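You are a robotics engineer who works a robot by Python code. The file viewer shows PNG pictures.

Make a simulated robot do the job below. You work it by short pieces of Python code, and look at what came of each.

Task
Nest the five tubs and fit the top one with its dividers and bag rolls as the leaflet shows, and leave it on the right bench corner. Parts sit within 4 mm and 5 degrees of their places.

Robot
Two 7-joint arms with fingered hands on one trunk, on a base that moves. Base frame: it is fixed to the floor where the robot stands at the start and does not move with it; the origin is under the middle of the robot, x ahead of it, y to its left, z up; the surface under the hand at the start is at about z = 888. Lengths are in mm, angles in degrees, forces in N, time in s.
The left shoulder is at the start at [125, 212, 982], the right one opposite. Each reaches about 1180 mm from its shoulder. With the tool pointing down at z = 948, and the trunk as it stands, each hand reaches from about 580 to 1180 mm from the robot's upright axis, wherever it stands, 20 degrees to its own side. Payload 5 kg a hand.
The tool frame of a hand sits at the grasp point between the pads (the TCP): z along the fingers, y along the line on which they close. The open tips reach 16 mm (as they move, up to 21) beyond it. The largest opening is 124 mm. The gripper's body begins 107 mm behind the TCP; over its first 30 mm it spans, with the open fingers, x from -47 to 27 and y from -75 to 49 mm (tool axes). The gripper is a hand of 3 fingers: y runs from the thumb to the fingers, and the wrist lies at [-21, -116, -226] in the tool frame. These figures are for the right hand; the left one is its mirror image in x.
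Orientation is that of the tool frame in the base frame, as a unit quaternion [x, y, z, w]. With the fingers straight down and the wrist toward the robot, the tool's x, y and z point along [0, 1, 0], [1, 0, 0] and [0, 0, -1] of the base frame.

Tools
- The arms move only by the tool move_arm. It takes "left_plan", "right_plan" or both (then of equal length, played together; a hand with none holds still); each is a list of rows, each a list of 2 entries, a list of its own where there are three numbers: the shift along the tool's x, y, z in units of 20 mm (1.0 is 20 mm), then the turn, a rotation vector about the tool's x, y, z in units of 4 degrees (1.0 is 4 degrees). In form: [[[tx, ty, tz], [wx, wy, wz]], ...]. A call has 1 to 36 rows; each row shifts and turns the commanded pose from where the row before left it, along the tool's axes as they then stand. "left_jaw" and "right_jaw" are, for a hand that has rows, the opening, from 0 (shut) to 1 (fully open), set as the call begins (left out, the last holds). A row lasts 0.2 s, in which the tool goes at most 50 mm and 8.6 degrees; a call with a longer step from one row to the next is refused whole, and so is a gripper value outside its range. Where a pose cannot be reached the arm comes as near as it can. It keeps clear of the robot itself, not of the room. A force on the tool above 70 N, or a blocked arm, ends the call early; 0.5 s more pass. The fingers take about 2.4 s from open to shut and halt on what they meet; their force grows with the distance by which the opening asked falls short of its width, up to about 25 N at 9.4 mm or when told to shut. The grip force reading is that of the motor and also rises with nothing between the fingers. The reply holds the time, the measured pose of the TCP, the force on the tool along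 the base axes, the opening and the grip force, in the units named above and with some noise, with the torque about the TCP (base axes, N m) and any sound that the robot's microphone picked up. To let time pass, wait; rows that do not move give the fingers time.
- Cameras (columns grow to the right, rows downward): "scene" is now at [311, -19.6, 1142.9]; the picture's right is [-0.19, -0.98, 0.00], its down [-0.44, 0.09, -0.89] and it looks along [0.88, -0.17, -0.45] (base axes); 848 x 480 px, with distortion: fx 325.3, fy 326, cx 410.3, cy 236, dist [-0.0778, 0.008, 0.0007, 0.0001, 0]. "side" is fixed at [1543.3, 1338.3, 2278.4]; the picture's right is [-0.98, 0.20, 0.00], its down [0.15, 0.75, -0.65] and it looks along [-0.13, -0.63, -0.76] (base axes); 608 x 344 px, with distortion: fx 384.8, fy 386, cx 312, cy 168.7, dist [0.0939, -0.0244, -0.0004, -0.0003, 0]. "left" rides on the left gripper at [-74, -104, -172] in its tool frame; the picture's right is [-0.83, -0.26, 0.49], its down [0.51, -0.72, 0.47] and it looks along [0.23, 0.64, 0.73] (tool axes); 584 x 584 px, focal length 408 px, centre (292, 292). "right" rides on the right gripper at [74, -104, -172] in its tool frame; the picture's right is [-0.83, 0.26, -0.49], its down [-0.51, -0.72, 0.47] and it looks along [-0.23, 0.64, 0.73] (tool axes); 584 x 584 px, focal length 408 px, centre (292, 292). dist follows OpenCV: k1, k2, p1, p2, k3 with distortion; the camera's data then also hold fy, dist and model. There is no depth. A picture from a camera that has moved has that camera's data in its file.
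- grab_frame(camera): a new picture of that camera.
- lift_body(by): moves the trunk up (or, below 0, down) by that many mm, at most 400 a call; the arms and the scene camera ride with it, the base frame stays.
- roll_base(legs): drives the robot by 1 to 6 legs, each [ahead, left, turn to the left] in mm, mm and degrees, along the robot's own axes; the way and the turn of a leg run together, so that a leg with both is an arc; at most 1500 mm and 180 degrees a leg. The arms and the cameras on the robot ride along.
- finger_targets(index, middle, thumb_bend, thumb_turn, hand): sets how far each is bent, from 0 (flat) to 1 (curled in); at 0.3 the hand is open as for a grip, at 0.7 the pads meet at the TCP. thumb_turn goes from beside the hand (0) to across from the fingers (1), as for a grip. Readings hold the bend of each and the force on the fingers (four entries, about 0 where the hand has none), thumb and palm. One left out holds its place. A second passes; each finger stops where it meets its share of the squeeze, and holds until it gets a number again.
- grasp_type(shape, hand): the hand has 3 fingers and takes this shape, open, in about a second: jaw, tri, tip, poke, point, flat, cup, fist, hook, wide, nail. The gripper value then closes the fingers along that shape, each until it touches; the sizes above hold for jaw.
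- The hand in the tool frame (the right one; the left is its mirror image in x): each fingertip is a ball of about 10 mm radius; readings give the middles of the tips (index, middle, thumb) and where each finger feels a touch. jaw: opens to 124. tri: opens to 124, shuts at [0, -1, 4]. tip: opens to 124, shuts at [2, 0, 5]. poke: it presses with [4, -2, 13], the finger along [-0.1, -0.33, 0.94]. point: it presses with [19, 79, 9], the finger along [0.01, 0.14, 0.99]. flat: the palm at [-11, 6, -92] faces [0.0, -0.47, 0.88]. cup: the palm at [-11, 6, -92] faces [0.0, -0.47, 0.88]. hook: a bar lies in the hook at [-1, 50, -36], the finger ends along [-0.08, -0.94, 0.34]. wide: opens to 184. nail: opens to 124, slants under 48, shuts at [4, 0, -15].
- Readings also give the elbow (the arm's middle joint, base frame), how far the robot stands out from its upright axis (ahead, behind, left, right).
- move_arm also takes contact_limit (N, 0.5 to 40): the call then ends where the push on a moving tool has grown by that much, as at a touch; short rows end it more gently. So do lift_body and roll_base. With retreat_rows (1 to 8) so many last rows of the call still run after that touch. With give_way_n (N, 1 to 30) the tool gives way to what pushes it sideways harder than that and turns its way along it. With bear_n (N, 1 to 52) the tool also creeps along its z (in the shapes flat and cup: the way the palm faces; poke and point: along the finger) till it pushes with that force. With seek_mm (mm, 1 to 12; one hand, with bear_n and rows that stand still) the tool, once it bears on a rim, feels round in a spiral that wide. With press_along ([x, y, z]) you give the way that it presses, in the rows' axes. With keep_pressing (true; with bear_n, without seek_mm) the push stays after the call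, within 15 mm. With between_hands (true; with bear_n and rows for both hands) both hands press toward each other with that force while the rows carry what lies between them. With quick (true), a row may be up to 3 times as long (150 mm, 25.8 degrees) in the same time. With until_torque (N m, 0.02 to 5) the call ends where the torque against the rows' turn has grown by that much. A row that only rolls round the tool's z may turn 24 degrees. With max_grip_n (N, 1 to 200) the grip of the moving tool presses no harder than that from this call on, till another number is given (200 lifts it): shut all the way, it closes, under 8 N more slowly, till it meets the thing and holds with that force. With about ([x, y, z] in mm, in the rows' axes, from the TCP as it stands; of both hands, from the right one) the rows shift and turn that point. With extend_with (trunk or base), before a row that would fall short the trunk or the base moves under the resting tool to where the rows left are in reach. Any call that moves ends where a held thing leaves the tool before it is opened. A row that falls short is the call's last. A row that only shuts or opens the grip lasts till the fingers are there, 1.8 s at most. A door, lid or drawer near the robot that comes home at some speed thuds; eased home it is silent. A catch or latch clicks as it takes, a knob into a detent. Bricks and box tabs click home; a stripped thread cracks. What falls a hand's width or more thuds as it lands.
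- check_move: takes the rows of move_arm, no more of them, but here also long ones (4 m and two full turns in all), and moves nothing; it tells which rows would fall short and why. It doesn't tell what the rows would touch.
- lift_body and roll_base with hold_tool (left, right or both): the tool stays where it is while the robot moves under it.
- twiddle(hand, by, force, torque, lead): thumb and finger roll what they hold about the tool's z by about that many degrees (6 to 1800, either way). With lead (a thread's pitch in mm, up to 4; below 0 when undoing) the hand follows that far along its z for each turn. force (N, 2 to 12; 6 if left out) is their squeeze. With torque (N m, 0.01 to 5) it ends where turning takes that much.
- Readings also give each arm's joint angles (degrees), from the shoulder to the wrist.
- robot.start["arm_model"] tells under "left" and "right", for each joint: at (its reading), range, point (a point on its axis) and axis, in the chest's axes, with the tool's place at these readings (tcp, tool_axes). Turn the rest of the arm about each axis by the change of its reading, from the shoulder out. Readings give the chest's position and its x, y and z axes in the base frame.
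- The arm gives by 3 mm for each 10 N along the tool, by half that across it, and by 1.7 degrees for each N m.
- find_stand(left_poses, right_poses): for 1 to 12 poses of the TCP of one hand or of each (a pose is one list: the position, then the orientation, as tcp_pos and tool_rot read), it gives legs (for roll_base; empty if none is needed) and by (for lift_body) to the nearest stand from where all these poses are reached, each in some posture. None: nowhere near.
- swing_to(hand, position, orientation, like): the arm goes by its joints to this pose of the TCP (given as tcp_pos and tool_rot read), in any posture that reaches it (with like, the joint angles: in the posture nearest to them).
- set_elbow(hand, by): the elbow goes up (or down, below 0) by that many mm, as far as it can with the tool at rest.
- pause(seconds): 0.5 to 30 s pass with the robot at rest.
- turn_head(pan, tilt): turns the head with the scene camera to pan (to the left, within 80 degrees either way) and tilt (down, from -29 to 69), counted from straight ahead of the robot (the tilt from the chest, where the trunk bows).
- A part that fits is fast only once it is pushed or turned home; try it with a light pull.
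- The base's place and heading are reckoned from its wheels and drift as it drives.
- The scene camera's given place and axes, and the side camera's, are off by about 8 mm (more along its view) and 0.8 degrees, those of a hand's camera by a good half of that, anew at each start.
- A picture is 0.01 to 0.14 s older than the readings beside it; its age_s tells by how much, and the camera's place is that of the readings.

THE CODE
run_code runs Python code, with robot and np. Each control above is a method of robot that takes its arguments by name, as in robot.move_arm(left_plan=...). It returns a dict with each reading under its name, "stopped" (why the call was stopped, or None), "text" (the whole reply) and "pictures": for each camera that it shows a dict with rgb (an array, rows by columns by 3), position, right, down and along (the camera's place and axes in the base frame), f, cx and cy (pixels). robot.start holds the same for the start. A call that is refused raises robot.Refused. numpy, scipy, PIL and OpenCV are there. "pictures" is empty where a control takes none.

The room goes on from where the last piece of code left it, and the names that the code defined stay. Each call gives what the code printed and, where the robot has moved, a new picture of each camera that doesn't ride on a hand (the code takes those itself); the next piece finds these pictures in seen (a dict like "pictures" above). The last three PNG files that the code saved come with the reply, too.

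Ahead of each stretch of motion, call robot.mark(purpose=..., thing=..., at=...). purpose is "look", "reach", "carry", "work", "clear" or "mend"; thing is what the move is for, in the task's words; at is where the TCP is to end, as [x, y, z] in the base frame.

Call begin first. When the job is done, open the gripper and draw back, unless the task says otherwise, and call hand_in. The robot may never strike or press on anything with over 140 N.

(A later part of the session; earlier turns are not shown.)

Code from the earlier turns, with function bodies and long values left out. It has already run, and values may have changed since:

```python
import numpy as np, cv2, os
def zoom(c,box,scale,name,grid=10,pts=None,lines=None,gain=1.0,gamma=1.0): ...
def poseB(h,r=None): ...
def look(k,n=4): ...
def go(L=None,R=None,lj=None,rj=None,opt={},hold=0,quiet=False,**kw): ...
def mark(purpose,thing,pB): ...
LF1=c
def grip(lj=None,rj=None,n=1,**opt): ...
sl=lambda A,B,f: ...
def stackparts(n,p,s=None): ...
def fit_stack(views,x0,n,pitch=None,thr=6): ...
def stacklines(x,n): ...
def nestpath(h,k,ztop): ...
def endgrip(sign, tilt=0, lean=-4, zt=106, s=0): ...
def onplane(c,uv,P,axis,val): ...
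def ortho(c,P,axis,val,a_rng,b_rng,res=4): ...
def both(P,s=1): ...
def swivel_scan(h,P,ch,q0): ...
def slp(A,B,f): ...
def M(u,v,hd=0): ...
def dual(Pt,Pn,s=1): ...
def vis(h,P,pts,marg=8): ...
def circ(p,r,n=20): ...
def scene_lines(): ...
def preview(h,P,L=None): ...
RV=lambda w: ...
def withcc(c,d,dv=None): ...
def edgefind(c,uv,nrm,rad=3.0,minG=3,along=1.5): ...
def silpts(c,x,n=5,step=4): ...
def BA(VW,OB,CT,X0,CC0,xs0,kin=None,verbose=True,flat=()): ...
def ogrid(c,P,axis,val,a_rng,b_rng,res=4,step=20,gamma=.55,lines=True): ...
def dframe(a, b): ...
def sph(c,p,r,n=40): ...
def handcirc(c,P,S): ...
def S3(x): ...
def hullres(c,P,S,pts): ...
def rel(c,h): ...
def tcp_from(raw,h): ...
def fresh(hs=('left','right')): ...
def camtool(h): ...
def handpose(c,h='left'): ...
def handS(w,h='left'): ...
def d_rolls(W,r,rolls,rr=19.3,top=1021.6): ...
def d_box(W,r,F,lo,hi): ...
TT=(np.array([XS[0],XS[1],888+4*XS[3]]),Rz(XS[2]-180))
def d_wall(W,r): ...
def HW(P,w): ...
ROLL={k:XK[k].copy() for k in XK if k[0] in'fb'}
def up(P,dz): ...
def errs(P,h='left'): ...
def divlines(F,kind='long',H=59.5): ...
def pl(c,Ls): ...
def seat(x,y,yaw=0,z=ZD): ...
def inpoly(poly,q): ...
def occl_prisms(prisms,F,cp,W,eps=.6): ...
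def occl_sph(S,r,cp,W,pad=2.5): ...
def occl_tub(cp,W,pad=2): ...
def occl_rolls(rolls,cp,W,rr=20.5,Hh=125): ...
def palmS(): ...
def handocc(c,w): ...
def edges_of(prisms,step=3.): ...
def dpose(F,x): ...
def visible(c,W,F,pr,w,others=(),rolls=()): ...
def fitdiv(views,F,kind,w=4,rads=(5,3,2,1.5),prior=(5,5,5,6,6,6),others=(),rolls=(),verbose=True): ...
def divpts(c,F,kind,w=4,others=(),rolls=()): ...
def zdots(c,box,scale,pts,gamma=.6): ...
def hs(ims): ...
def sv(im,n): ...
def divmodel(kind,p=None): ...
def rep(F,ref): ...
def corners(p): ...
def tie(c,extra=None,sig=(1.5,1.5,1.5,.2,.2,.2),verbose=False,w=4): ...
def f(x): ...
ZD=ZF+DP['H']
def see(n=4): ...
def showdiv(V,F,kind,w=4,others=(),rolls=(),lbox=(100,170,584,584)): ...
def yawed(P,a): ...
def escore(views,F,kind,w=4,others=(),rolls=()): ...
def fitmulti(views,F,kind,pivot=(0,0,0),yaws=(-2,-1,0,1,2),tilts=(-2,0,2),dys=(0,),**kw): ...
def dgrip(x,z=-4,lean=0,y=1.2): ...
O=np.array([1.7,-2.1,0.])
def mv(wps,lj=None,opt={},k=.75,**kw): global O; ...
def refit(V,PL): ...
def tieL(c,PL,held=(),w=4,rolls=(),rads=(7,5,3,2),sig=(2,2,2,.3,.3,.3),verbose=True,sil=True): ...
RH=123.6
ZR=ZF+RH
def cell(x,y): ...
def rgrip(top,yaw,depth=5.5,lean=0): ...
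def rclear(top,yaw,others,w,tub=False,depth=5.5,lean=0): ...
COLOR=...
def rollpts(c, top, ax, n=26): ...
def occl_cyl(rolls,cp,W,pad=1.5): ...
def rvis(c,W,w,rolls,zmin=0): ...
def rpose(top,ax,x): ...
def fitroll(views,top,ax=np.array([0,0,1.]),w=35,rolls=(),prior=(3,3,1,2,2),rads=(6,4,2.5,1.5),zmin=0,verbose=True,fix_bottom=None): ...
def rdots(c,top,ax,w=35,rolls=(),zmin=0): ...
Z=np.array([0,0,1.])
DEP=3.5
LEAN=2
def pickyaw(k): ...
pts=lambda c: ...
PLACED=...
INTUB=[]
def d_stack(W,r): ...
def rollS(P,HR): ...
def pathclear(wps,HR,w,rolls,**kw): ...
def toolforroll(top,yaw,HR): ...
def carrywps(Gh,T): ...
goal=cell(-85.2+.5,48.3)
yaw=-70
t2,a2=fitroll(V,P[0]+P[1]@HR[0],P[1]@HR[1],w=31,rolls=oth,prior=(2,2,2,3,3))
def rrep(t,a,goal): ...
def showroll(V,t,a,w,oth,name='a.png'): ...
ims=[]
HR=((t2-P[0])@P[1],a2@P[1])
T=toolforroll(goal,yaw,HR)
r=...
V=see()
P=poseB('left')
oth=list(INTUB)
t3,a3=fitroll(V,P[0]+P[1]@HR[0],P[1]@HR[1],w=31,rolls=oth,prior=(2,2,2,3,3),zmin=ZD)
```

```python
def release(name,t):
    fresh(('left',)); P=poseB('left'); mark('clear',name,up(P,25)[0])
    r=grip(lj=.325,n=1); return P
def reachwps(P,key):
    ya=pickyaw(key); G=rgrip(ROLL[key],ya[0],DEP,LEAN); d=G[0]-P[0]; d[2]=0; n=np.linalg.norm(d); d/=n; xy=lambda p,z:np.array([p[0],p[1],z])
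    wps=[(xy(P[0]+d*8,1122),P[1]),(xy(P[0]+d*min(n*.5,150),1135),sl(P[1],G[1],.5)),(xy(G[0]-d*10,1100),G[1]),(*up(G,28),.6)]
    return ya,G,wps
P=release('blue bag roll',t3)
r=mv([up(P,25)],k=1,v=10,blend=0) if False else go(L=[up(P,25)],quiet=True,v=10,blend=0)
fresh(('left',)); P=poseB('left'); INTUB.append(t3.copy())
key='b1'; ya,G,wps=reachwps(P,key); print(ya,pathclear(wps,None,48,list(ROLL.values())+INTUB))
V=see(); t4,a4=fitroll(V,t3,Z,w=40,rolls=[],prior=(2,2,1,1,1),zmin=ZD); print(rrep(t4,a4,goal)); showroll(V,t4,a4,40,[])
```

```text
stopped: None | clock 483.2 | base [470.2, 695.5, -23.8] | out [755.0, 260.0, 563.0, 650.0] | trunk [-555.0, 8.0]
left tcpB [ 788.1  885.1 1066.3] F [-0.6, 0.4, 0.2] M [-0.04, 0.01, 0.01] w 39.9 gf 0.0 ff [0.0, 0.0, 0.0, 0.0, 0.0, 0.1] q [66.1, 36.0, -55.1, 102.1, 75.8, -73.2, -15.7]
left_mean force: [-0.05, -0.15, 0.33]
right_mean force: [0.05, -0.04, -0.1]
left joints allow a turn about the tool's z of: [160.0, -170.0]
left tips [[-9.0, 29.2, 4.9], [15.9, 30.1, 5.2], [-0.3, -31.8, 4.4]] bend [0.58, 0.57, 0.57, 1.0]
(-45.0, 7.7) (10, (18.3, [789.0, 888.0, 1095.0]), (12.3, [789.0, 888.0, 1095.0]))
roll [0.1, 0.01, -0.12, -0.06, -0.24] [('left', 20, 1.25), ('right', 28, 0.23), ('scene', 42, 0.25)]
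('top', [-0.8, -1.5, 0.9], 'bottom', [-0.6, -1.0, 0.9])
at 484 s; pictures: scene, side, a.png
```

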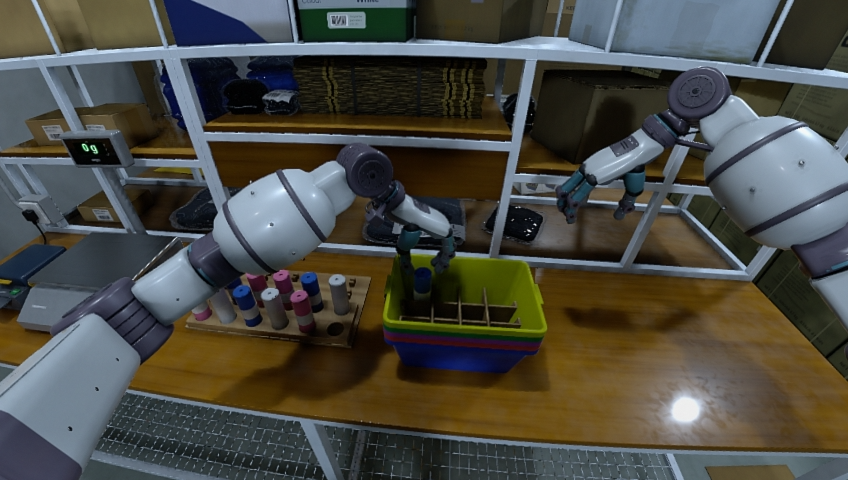

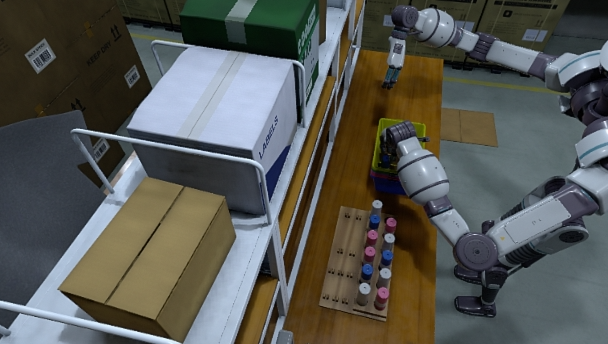

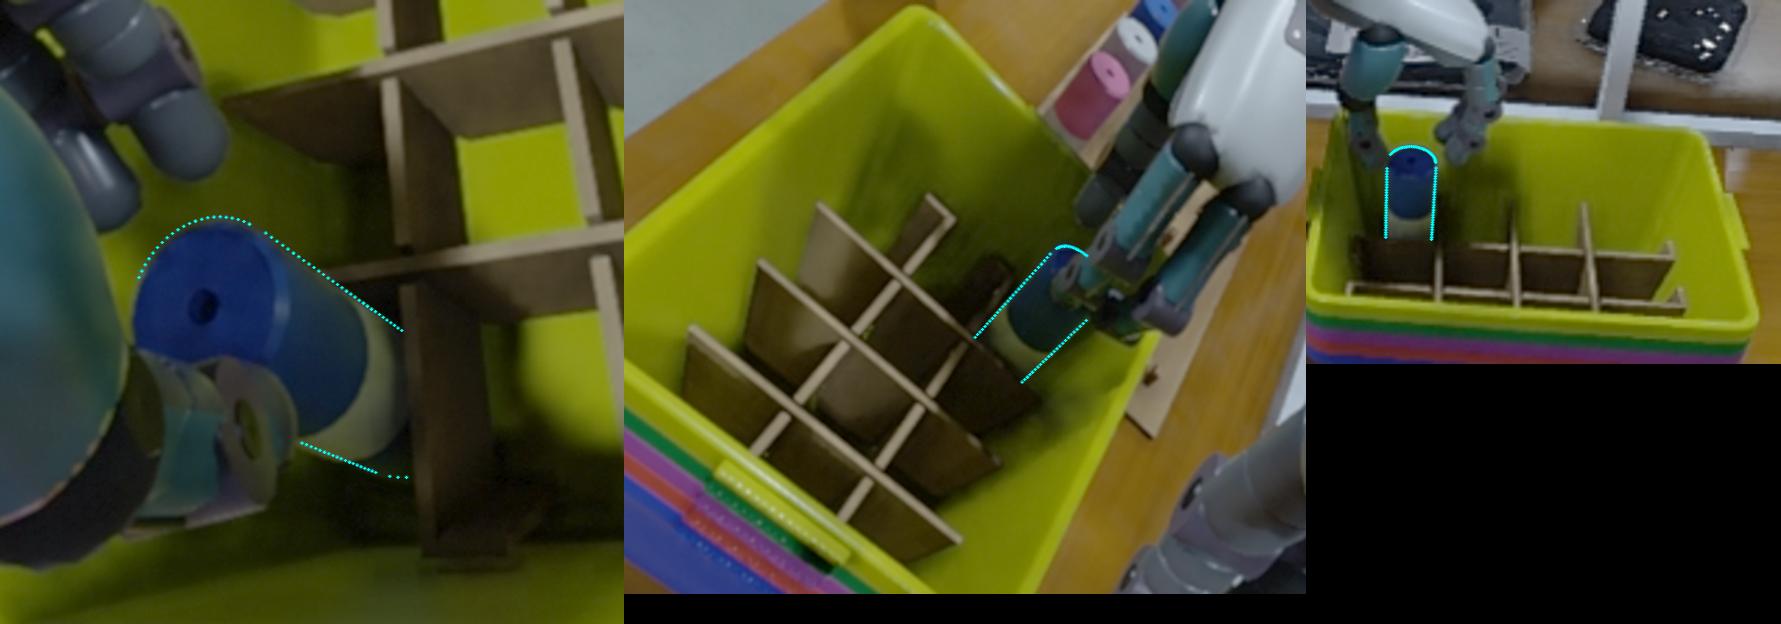

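```python
INTUB[-1]=t4.copy()
def reachroll(key,wps,G):
    mark('reach',COLOR[key]+' bag roll',G[0])
    r=mv(wps,lj=.39,k=.5)
    oth=[ROLL[j] for j in ROLL if j!=key]; fresh(('left',)); l=look('left',4)
    t,a=fitroll([l],ROLL[key],w=48,rolls=oth,prior=(3,3,.3,.5,.5),zmin=918); print('shift',t-ROLL[key])
    sv(zdots(l,(150,220,480,560),2.4,rdots(l,t,a,48,oth)),'a.png'); return t,a
t,a=reachroll(key,wps,G)
```

```text
stop: None | t 486.8 | err [-3.8, 1.1, 0.8] [-0.15, -0.1, 0.31] | F [0.1, -0.4, -1.1] w 46.5 ff [0.0, 0.0, 0.0, 0.0, 0.0, 0.0] {}
roll [-0.7, 0.92, 0.0, -0.09, 0.03] [('left', 39, 0.3)]
shift [-0.7  0.9  0. ]
at 487 s; pictures: scene, side, a.png
```

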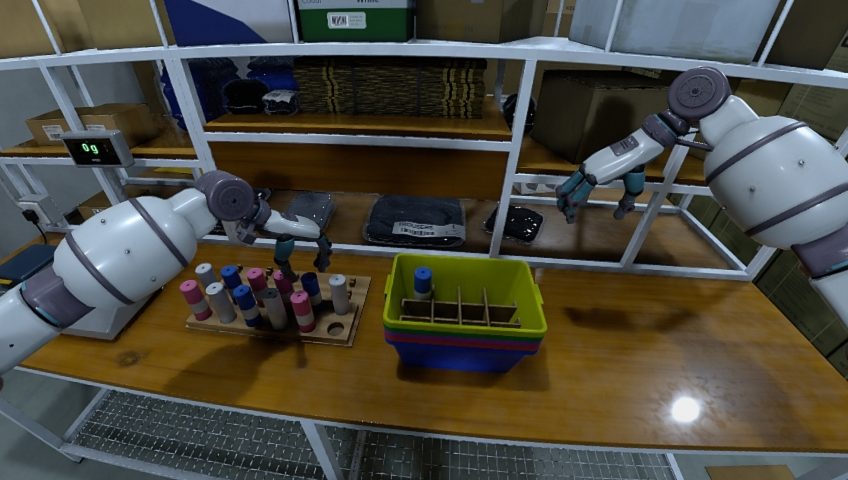

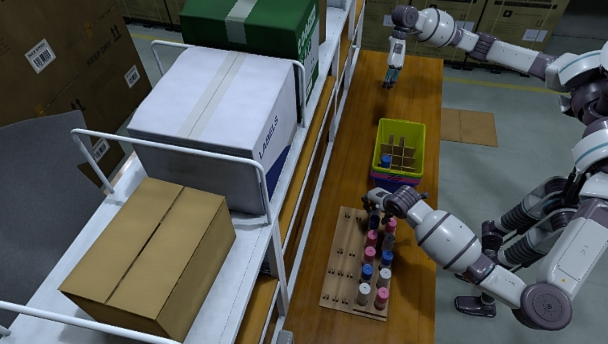

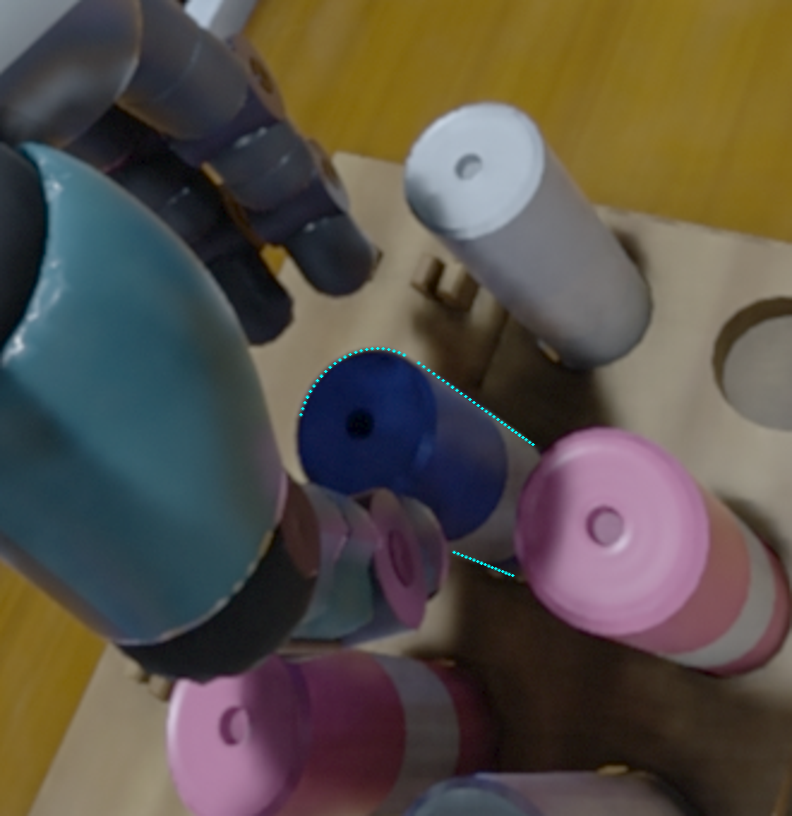

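```python
def pickcarry(key,t,ya,goal,yaw):
    name=COLOR[key]+' bag roll'; G=rgrip(t,ya[0],DEP,LEAN); mark('reach',name,G[0])
    r=mv([G],v=10,blend=0,k=.85,opt=dict(contact_limit=2.5))
    if r['stopped']: print('stopped on the way down'); return None
    r=grip(lj=0,n=1,max_grip_n=10); fresh(('left',)); Gh=poseB('left')
    if not 27<r['left_grip_width']<35: print('odd width'); return None
    HR=(np.array([5,.2,(t-Gh[0])@Gh[1][:,2]]),Gh[1].T@Z); print('HR',HR,(t-Gh[0])@Gh[1])
    T=toolforroll(goal,yaw,HR); wps=carrywps(Gh,T); oth=[ROLL[j] for j in ROLL if j!=key]
    pc=pathclear(wps,HR,31,oth+INTUB); print('clear',pc)
    if min(pc[1][0],pc[2][0])<3: print('tight path'); return HR,T,wps,False
    del ROLL[key]; mark('carry',name,T[0]); r=mv(wps,k=.5)
    return HR,T,wps,not r['stopped']
def measure(HR,goal,zmin=0):
    V=see(); P=poseB('left'); oth=list(INTUB)
    t2,a2=fitroll(V,P[0]+P[1]@HR[0],P[1]@HR[1],w=31,rolls=oth,prior=(2,2,2,3,3),zmin=zmin); print(rrep(t2,a2,goal))
    showroll(V,t2,a2,31,oth); HR2=((t2-P[0])@P[1],a2@P[1]); print('HR',HR2[0],np.degrees(HR2[1][:2])); return HR2,t2,a2,V
goal=cell(-29.4,48.3); yaw=-59
out=pickcarry(key,t,ya,goal,yaw)
if out and out[3]: HR,t2,a2,V=measure(out[0],goal,ZD)
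```

```text
stop: None | t 488.3 | err [-1.0, -1.6, 1.7] [-0.26, -0.26, 0.13] | F [0.0, -0.1, 0.7] w 46.5 ff [0.0, 0.0, 0.0, 0.1, 0.0, 0.0] {}
stopped: None | clock 489.4 | base [470.2, 695.5, -23.8] | out [755.0, 260.0, 703.0, 650.0] | trunk [-555.0, 8.0]
left tcpB [ 789.9 1155.1 1019.6] F [0.6, 0.3, -0.1] M [0.01, -0.03, 0.01] w 32.3 gf 3.0 ff [0.6, 0.1, 0.0, 0.1, 0.5, 0.0] q [54.4, 59.2, -46.7, 102.4, 77.2, -62.9, -12.3]
left_mean force: [-0.03, 0.09, 0.35]
left_touch: [[-2.0, 16.0, 5.1], -, [1.9, -19.7, 2.4]]
right_mean force: [0.12, 0.19, -0.21]
left joints allow a turn about the tool's z of: [170.0, -170.0]
left tips [[-7.9, 23.2, 4.7], [15.4, 26.3, 4.6], [-0.4, -28.9, 3.9]] bend [0.61, 0.59, 0.59, 1.0]
HR (array([ 5. ,  0.2, -1.5]), array([ 0., -0., -1.])) [ 5.3  0.3 -1.5]
clear (16, (16.1, [792.0, 828.0, 1137.0]), (9.5, [790.0, 1155.0, 1023.0]))
stop: None | t 493.1 | err [-2.4, -1.6, -2.2] [0.03, 0.22, -0.39] | F [-0.8, 0.9, -0.7] w 28.9 ff [4.5, 4.5, 0.0, 0.0, 8.6, 0.1] {}
roll [0.5, 0.53, 2.3, -1.26, 0.61] [('left', 49, 0.38), ('right', 44, 0.23), ('scene', 65, 0.21)]
('top', [1.0, -1.9, 69.1], 'bottom', [3.6, -3.8, 69.1])
HR [ 5.7 -0.1 -3.8] [ 1.2 -2.4]
at 493 s; pictures: scene, side, a.png
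```

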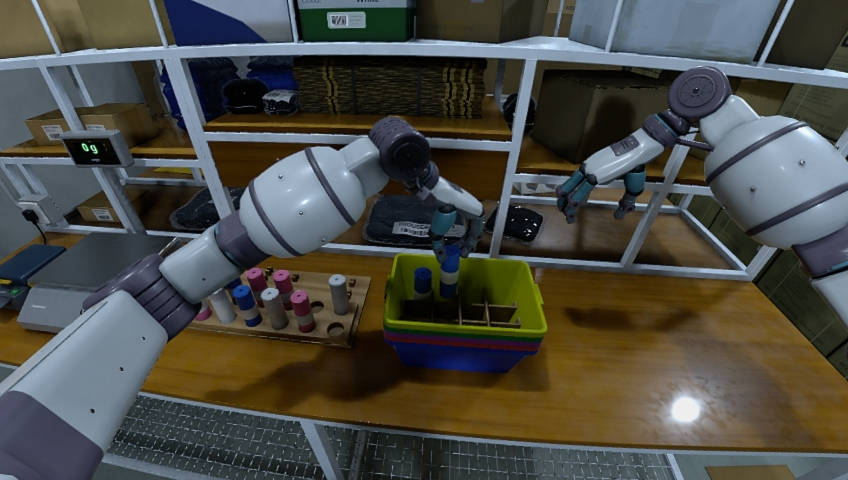

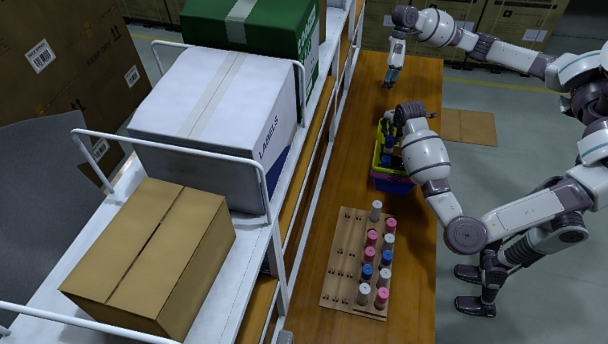

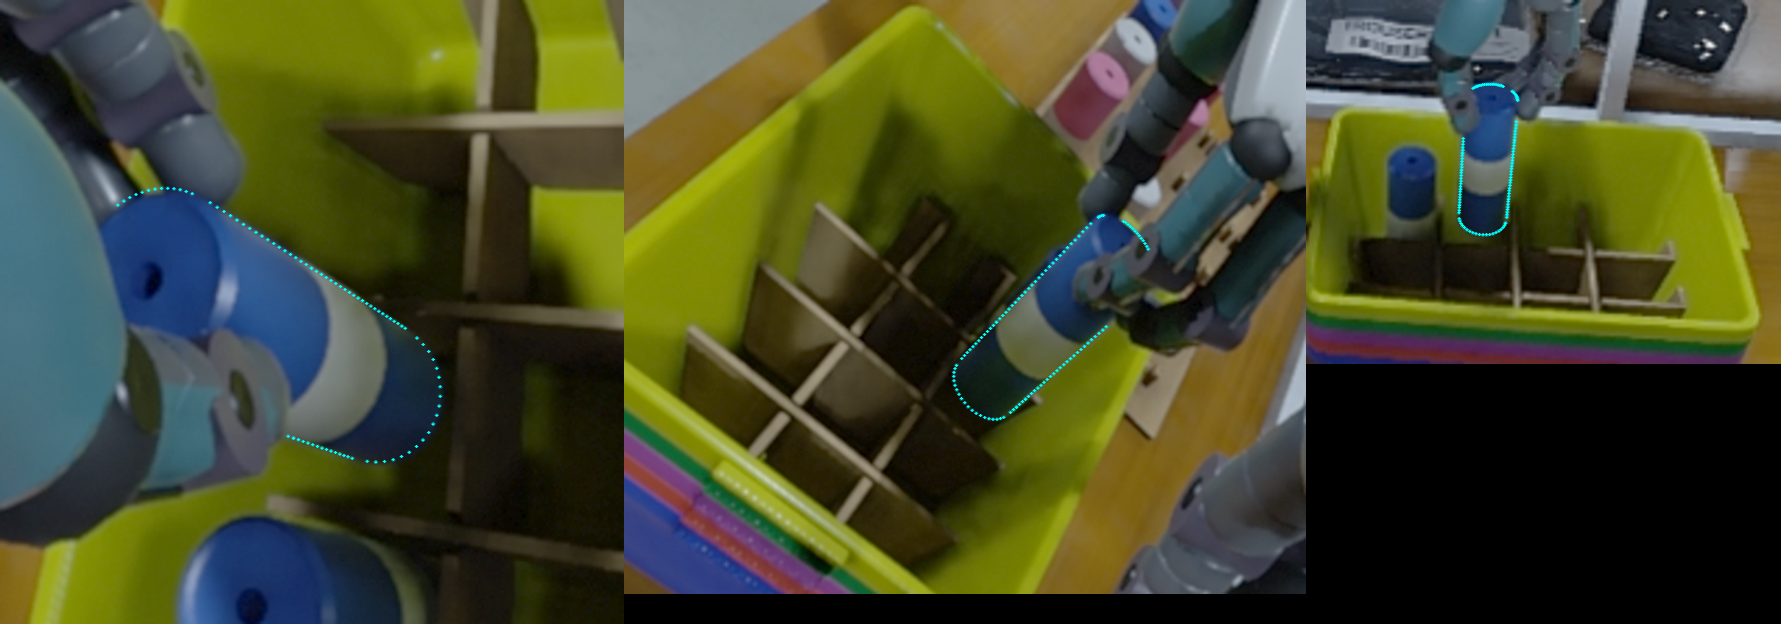

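```python
def lower(name,HR,goal,yaw,h0=None):
    global O
    T=toolforroll(goal,yaw,HR); mark('carry',name,T[0]); fresh(('left',)); h=poseB('left')[0][2]-T[0][2]
    r=mv([(*up(T,min(h-4,64)),.3),up(T,10)],k=.7,v=16,blend=0,opt=dict(contact_limit=2.5))
    if r['stopped']: print('EARLY STOP',(poseB('left')[0]-T[0])); return T,False
    r=mv([up(T,-3)],k=.9,v=4,blend=0,opt=dict(contact_limit=2))
    fresh(('left',)); print('hand-T',(poseB('left')[0]-T[0])@TT[1]); return T,True
T,ok=lower('blue bag roll',HR,goal,yaw); HR,t3,a3,V=measure(HR,goal,ZD)
```

```text
stop: None | t 496.0 | err [-2.1, -1.6, 1.3] [0.1, -0.02, -0.11] | F [-0.4, -1.0, -1.5] w 28.9 ff [4.5, 4.5, 0.0, 0.0, 8.6, 0.1] {}
stop: stopped in row 4 (left hand): the force on the tool changed by as much | t 497.4 | err [-3.0, -1.4, 6.2] [0.09, 0.12, -0.04] | F [-0.7, 0.1, -0.9] w 29.1 ff [4.6, 5.0, 0.0, 0.0, 9.0, 0.0] {}
hand-T [ 1.3 -3.   3.2]
roll [0.97, 0.45, -2.77, -1.21, -0.01] [('left', 19, 0.3), ('right', 17, 0.29), ('scene', 31, 0.16)]
('top', [0.9, -2.1, 0.4], 'bottom', [3.3, -2.4, 0.4])
HR [ 6.7  0.2 -1. ] [ 1.9 -3.4]
at 497 s; pictures: scene, side, a.png
```

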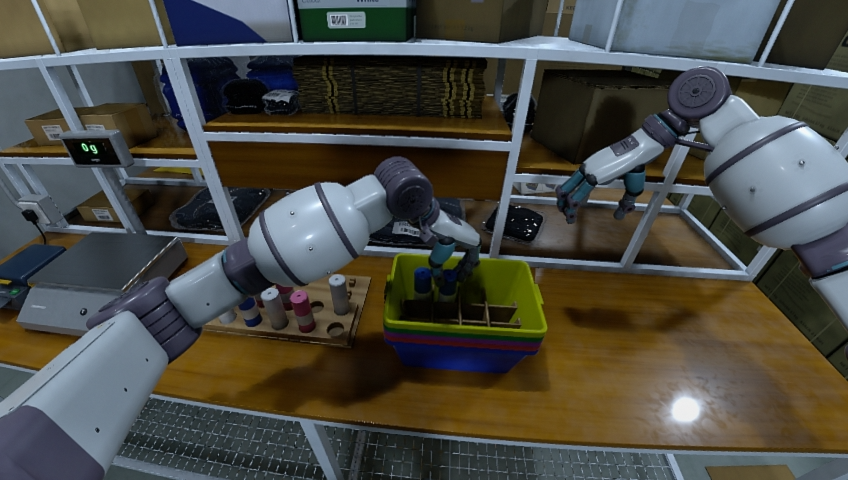

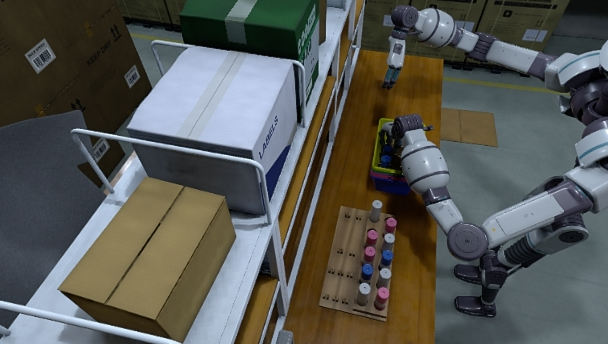

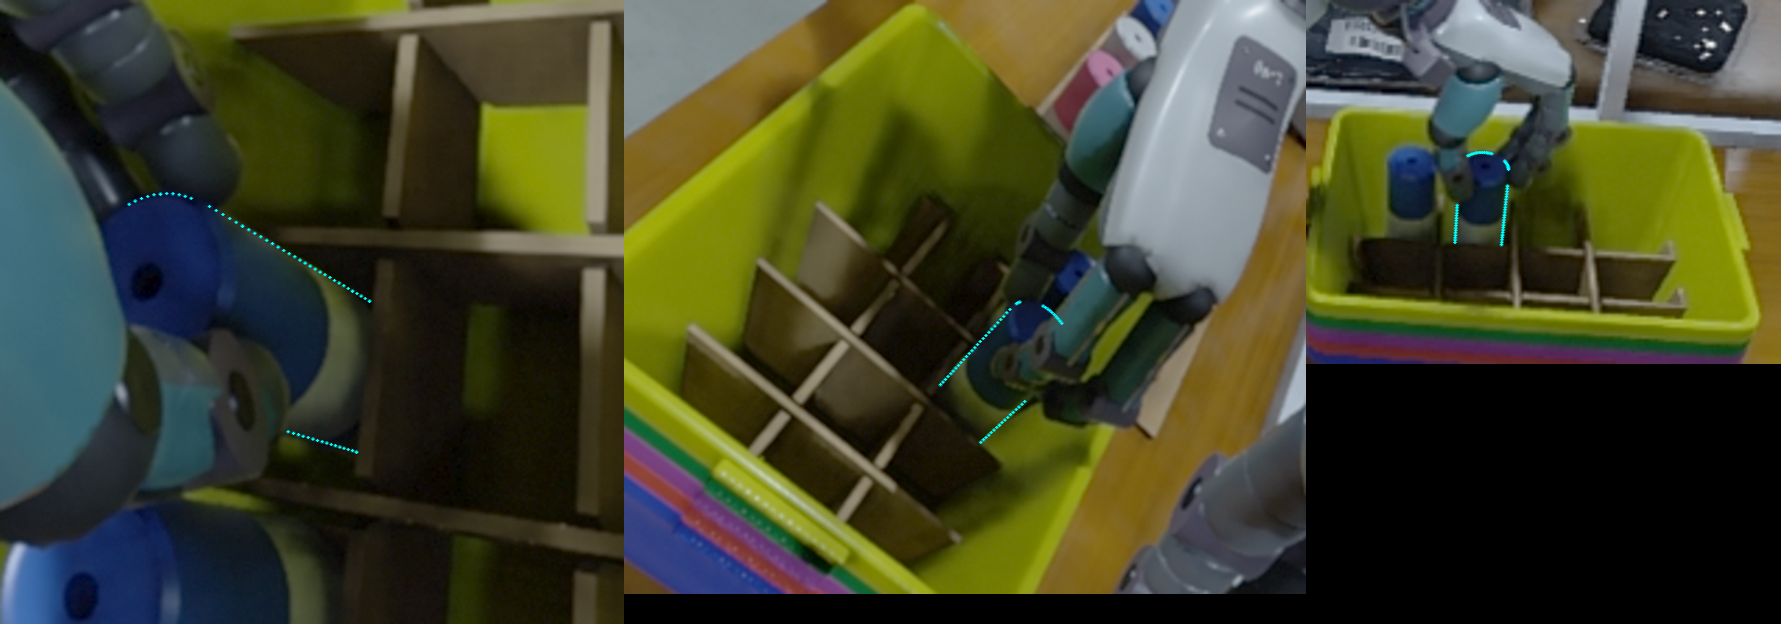

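```python
print(PLACED)
for sub in ([0],[1,2],[0,2],[0,1]):
    t_,a_=fitroll([V[i] for i in sub],t3,a3,w=31,rolls=INTUB,prior=(3,3,2,3,3),zmin=ZD); print(sub,rrep(t_,a_,goal))
```

```text
[('long', (array([ 772.7,  799. , 1005.5]), array([[ 0.,  1.,  0.],
       [-1.,  0.,  0.],
       [ 0.,  0.,  1.]]))), ('long', (array([ 724.8,  797.5, 1005.5]), array([[ 0.,  1.,  0.],
       [-1.,  0.,  0.],
       [ 0.,  0.,  1.]]))), ('cross', (array([ 746.9,  858.2, 1005.5]), array([[-1.,  0.,  0.],
       [-0., -1.,  0.],
       [ 0.,  0.,  1.]]))), ('cross', (array([ 748.8,  798.2, 1005.5]), array([[-1.,  0.,  0.],
       [-0., -1.,  0.],
       [ 0.,  0.,  1.]]))), ('cross', (array([ 750.7,  738.3, 1005.5]), array([[-1.,  0.,  0.],
       [-0., -1.,  0.],
       [ 0.,  0.,  1.]])))]
roll [-0.51, 0.17, -0.15, 0.03, 0.03] [('left', 19, 0.31)]
[0] ('top', [0.7, -2.6, 0.3], 'bottom', [3.0, -2.9, 0.3])
roll [0.29, 0.03, -0.05, -0.05, 0.23] [('right', 19, 0.27), ('scene', 30, 0.15)]
[1, 2] ('top', [0.9, -1.8, 0.4], 'bottom', [3.4, -2.6, 0.4])
roll [-0.23, 0.17, 0.04, -0.22, -0.17] [('left', 19, 0.27), ('scene', 31, 0.17)]
[0, 2] ('top', [0.7, -2.3, 0.5], 'bottom', [3.6, -2.2, 0.5])
roll [0.17, 0.16, -0.3, -0.25, 0.15] [('left', 20, 0.37), ('right', 19, 0.31)]
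[0, 1] ('top', [0.7, -1.9, 0.1], 'bottom', [3.7, -2.5, 0.2])
at 497 s; pictures: none, as the robot has not moved
```

```python
def mv2(wps,Op,lj=None,opt={},**kw):
    # Op: predicted offset (measured - commanded) at the end of the move
    global O
    fresh(('left',)); P=poseB('left'); st=(P[0]-(O-Op),P[1])
    r=go(L=wps,lj=lj,opt=opt,quiet=True,start={'left':st},**kw)
    e=errs(wps[-1]); O=np.array(e[0])+Op
    if r['stopped']: O[2]=0
    O=np.clip(O,-4.5,4.5)
    print('stop:',r['stopped'] and r['stopped'][:60],'| t',r['clock'],'| err',*e,'O',O,'| F',r['left_wrist_force'],'w',r['left_grip_width'],{k_:v for k_,v in r.items() if 'sound' in k_ or 'heard' in k_}); return r
print(O)
T=toolforroll(goal,yaw,HR); mark('mend','blue bag roll',T[0])
Pn=poseB('left'); print(T[0]-Pn[0])
r=mv2([(Pn[0]+[0,0,3],Pn[1]),up(T,3.5)],O*[.8,.6,0],v=2.5,blend=0)
HR,t3,a3,V=measure(HR,goal,ZD)
```

```text
[-3.3 -1.6  0. ]
[ 2.   1.  -0.5]
stop: None | t 498.4 | err [0.5, -0.8, -1.3] [0.12, 0.2, 0.17] O [-2.1 -1.8 -1.3] | F [-0.7, 0.2, -0.2] w 29.1 {}
roll [-0.34, 0.04, 0.37, 0.88, 0.71] [('left', 20, 0.39), ('right', 20, 0.35), ('scene', 31, 0.13)]
('top', [0.8, 0.2, 2.5], 'bottom', [-1.4, -1.7, 2.6])
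HR [ 6.4 -0.  -1.4] [ 2.  -2.3]
at 498 s; pictures: scene, side, a.png
```

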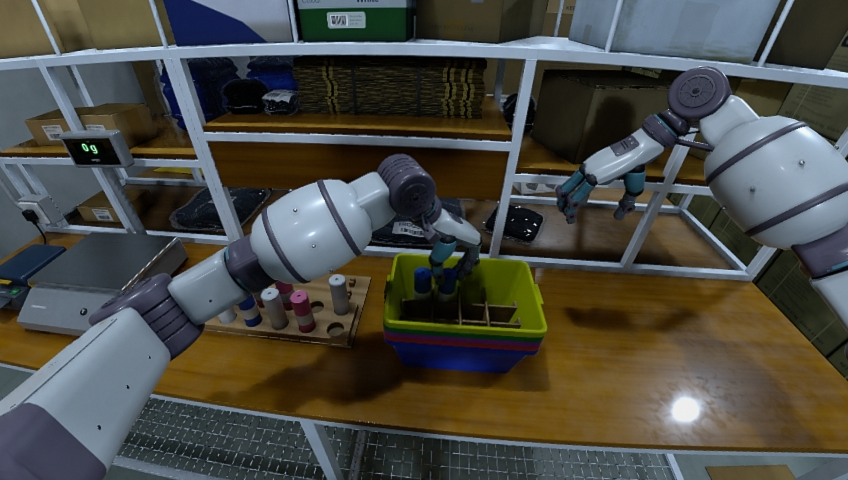

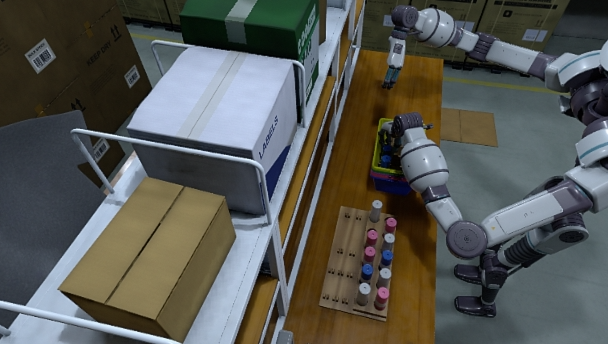

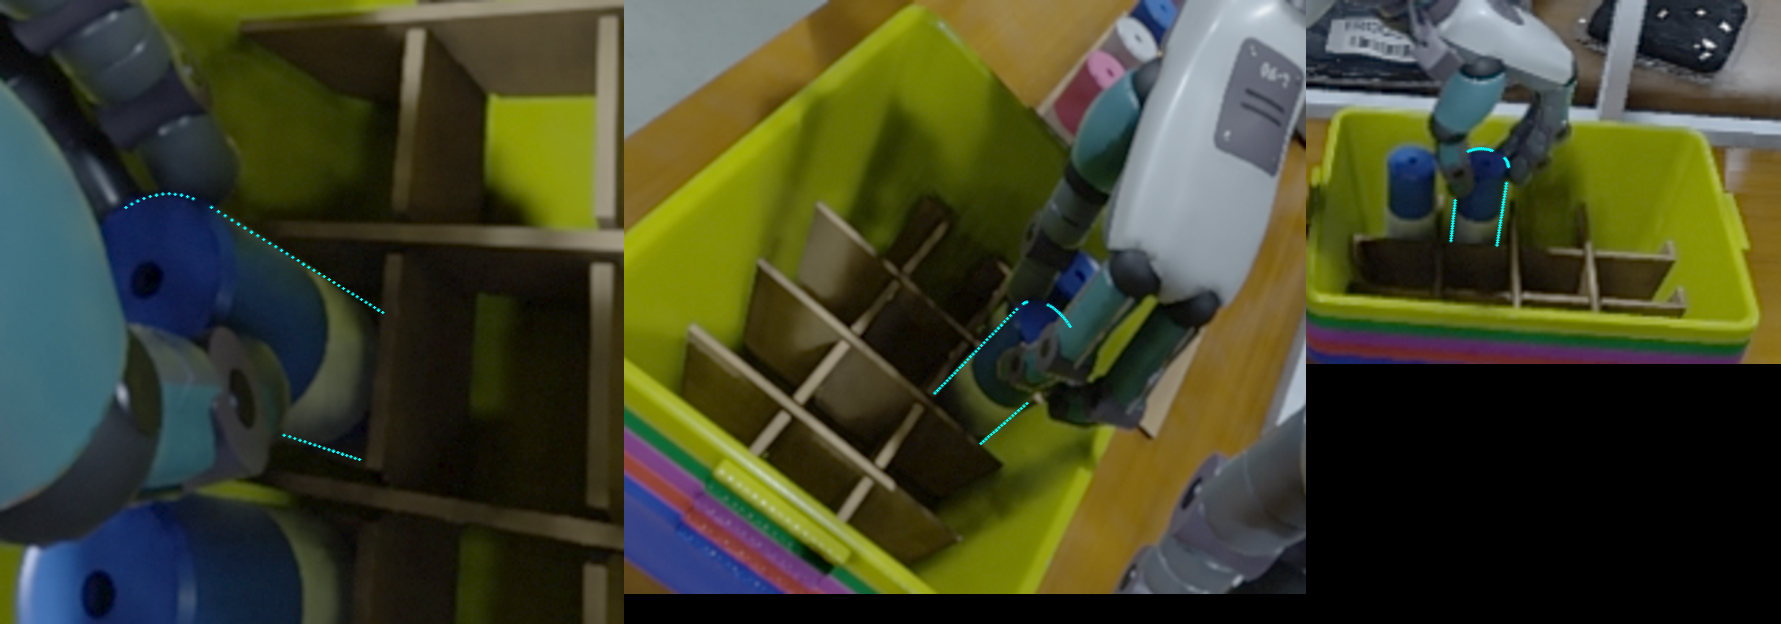

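```python
def setdown(name,t,a,goal,gain=.8,extra=2.5):
    fresh(('left',)); Pn=poseB('left'); b=t-a*RH*.85; d=(goal-b)*[1,1,0]*gain; h=t[2]-goal[2]
    T=(Pn[0]+d-[0,0,h],Pn[1]); mark('carry',name,T[0]); print('shift',d@TT[1],'h',round(h,1))
    wps=[up(T,h*.6),up(T,-extra)]
    return mv2(wps,O*[.8,.8,0],v=3.5,blend=0,opt=dict(contact_limit=2))
def letgo(name,t,goal):
    P=release(name,t); r=go(L=[up(P,25)],quiet=True,v=10,blend=0); 
    V=see(); t4,a4=fitroll(V[1:],np.r_[t[:2],ZR+.6],Z,w=40,rolls=INTUB,prior=(3,3,.7,.3,.3),zmin=ZD); print('standing',rrep(t4,a4,goal))
    t5,a5=fitroll(V[:1],t4,Z,w=40,rolls=INTUB,prior=(3,3,.3,.3,.3),zmin=ZD); print('left cam',rrep(t5,a5,goal))
    showroll(V,t4,a4,40,INTUB); INTUB.append(t4.copy()); return V
r=setdown('blue bag roll',t3,a3,goal)
HR,t3,a3,V=measure(HR,goal,ZD)
b=(t3-a3*RH-goal+Z*RH)@TT[1]
if np.hypot(*b[:2])<2.6 and abs(t3[2]-ZR)<1.6: V=letgo('blue bag roll',t3,goal)
```

```text
shift [0.9 1.2 0. ] h 2.5
stop: stopped in row 2 (left hand): the force on the tool changed  | t 499.4 | err [-2.4, -1.9, 2.9] [-0.03, -0.04, 0.04] O [-4.1 -3.3  0. ] | F [-0.5, -0.3, 1.9] w 29.7 {}
roll [0.92, 0.29, 1.55, -0.34, -0.24] [('left', 13, 0.57), ('right', 14, 0.27), ('scene', 24, 0.38)]
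('top', [3.2, -0.2, 1.9], 'bottom', [1.8, -1.5, 1.9])
HR [ 7.4  0.1 -2.9] [ 2.  -2.7]
at 499 s; pictures: scene, side, a.png
```

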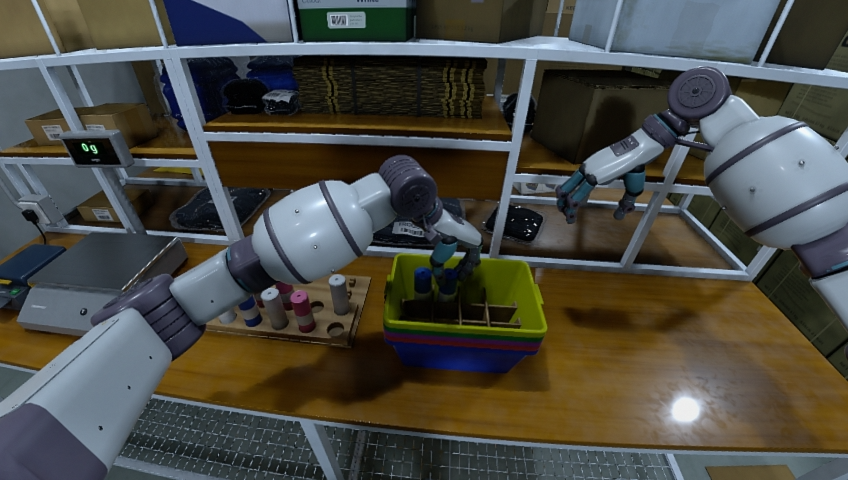

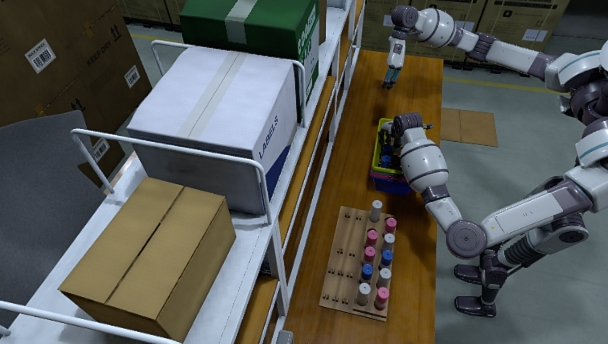

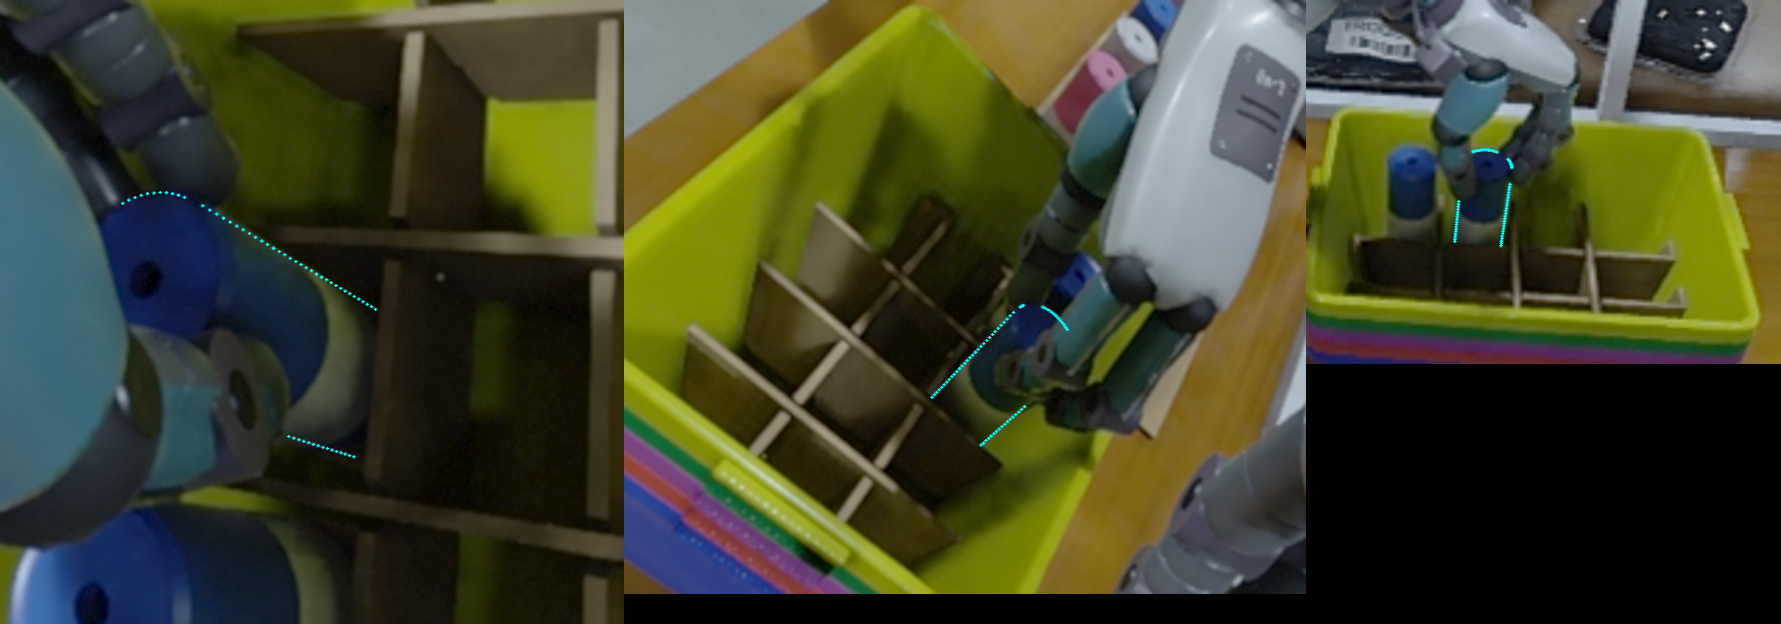

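```python
fresh(('left',)); Pn=poseB('left'); d=TT[1]@np.array([-1.9,2.2,0])+[.4,.7,0]; print(d)
mark('mend','blue bag roll',Pn[0]+d)
r=go(L=[(Pn[0]+[0,0,4]+d*.3,Pn[1]),(Pn[0]+[0,0,4]+d,Pn[1]),(Pn[0]+[0,0,1.5]+d,Pn[1])],quiet=True,v=2.5,blend=0)
fresh(('left',)); print(poseB('left')[0]-Pn[0],r['left_wrist_force'])
HR,t3,a3,V=measure((np.array([6.4,0,-1.6]),HR[1]),goal,ZD)
```

```text
[2.5 2.7 0. ]
[4.1 4.5 1.7] [-0.1, -0.2, -1.0]
roll [0.72, -0.36, 1.1, -0.04, 0.33] [('left', 14, 0.18), ('right', 22, 0.24), ('scene', 31, 0.21)]
('top', [-0.4, 3.8, 3.3], 'bottom', [-1.9, 1.7, 3.4])
HR [ 6.8  0.6 -2.7] [ 2.3 -2.5]
at 501 s; pictures: scene, side, a.png
```

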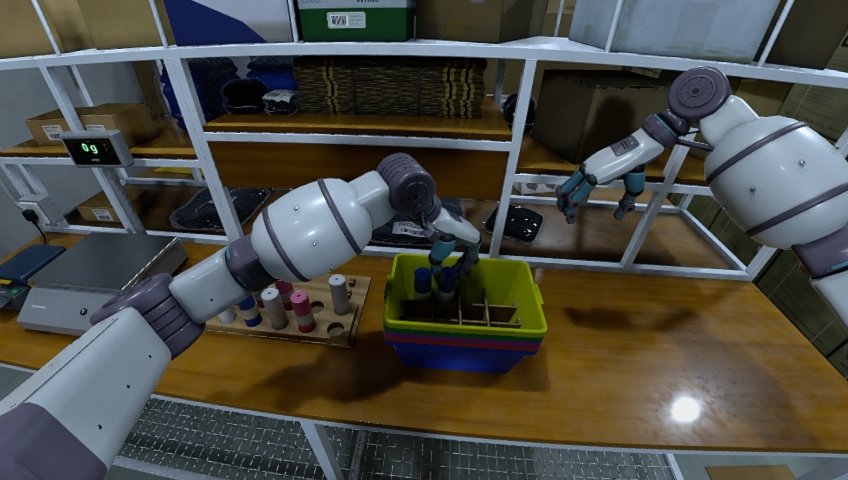

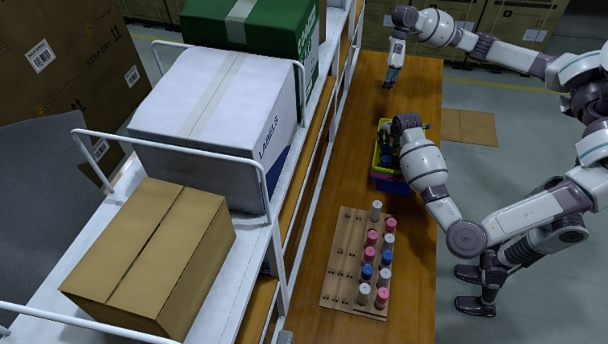

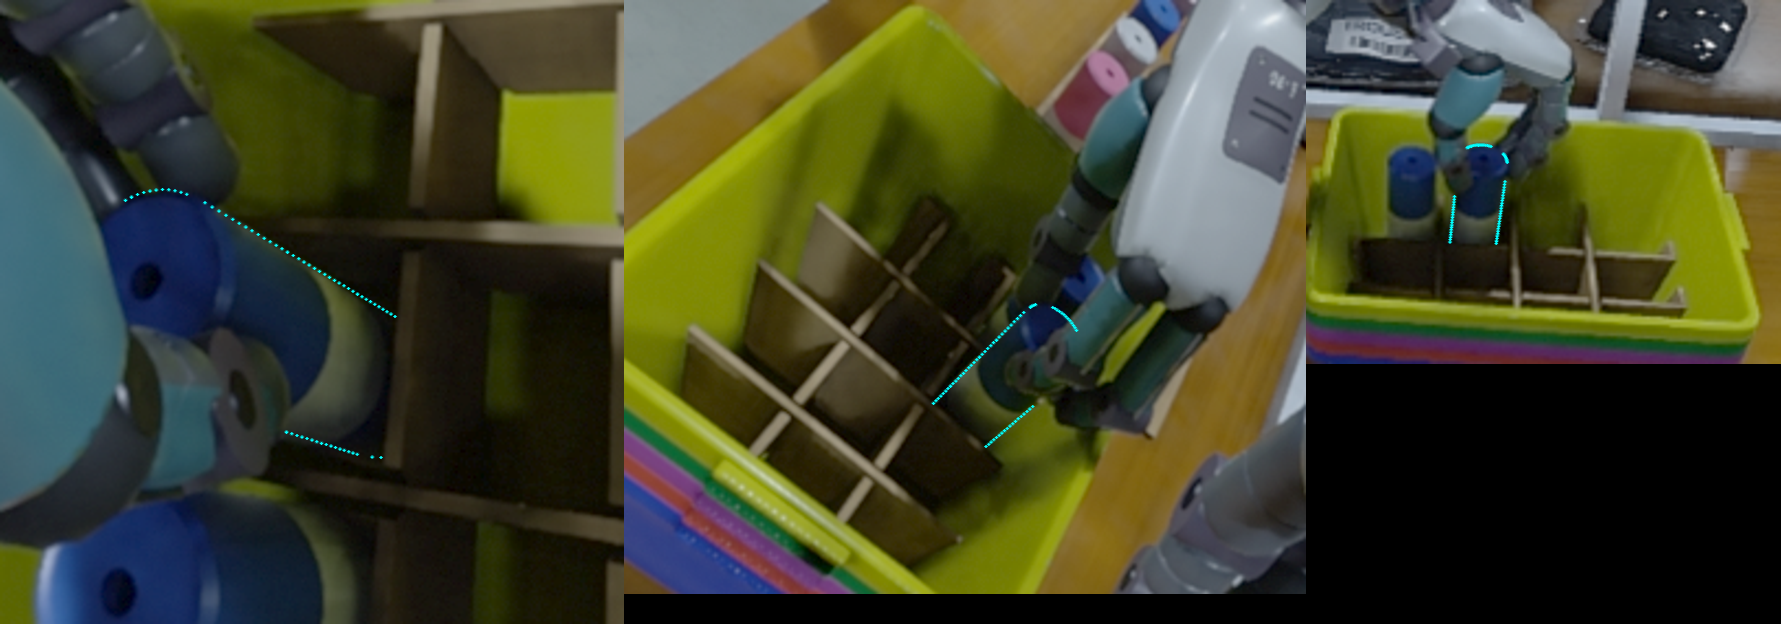

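```python
fresh(('left',)); Pn=poseB('left'); mark('carry','blue bag roll',Pn[0]-[0,0,2])
r=go(L=[up(Pn,-4)],quiet=True,v=2,blend=0,opt=dict(contact_limit=1.5))
fresh(('left',)); print(r['stopped'],poseB('left')[0]-Pn[0],r['left_wrist_force'])
HR,t3,a3,V=measure((np.array([6.6,.2,-2]),HR[1]),goal,ZD)
b=(t3-a3*RH-goal+Z*RH)@TT[1]
if np.hypot(*b[:2])<2.6 and abs(t3[2]-ZR)<2.4: V=letgo('blue bag roll',t3,goal)
```

```text
stopped in row 2 (left hand): the force on the tool changed by as much as was asked; the commanded pose now lies on the row's line, as far along as the tool got [-1.   0.3 -1.7] [-0.9, -0.1, 0.6]
roll [1.47, -0.65, 0.59, 0.08, 0.67] [('left', 14, 0.21), ('right', 25, 0.29), ('scene', 30, 0.15)]
('top', [-0.4, 3.9, 1.5], 'bottom', [-1.8, 0.2, 1.6])
HR [ 7.5  1.5 -2.6] [ 2.8 -2.1]
stopped: None | clock 503.0 | base [470.2, 695.5, -23.8] | out [755.0, 260.0, 518.0, 650.0] | trunk [-555.0, 8.0]
left tcpB [ 794.2  829.1 1068.4] F [-2.9, 1.2, 0.5] M [-0.04, 0.0, -0.04] w 40.5 gf 0.1 ff [0.1, 2.1, 0.0, 0.1, 0.0, 0.0] q [69.0, 30.4, -59.4, 103.0, 63.9, -75.1, 2.5]
left_mean force: [-0.64, 0.36, 0.3]
left_touch: [-, [23.5, 55.5, -10.0], -]
right_mean force: [0.19, -0.07, 0.07]
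left joints allow a turn about the tool's z of: [180.0, -160.0]
left tips [[-8.8, 28.0, 4.4], [14.8, 31.8, 4.2], [0.1, -31.9, 4.3]] bend [0.58, 0.56, 0.57, 1.0]
roll [-2.52, 3.39, 0.28, -0.01, 0.02] [('right', 24, 0.27), ('scene', 36, 0.09)]
standing ('top', [-3.9, 1.5, 0.9], 'bottom', [-3.8, 1.4, 0.9])
roll [0.61, 0.82, 0.0, -0.01, 0.0] [('left', 28, 0.26)]
left cam ('top', [-4.7, 2.1, 0.9], 'bottom', [-4.6, 2.1, 0.9])
at 504 s; pictures: scene, side, a.png
```

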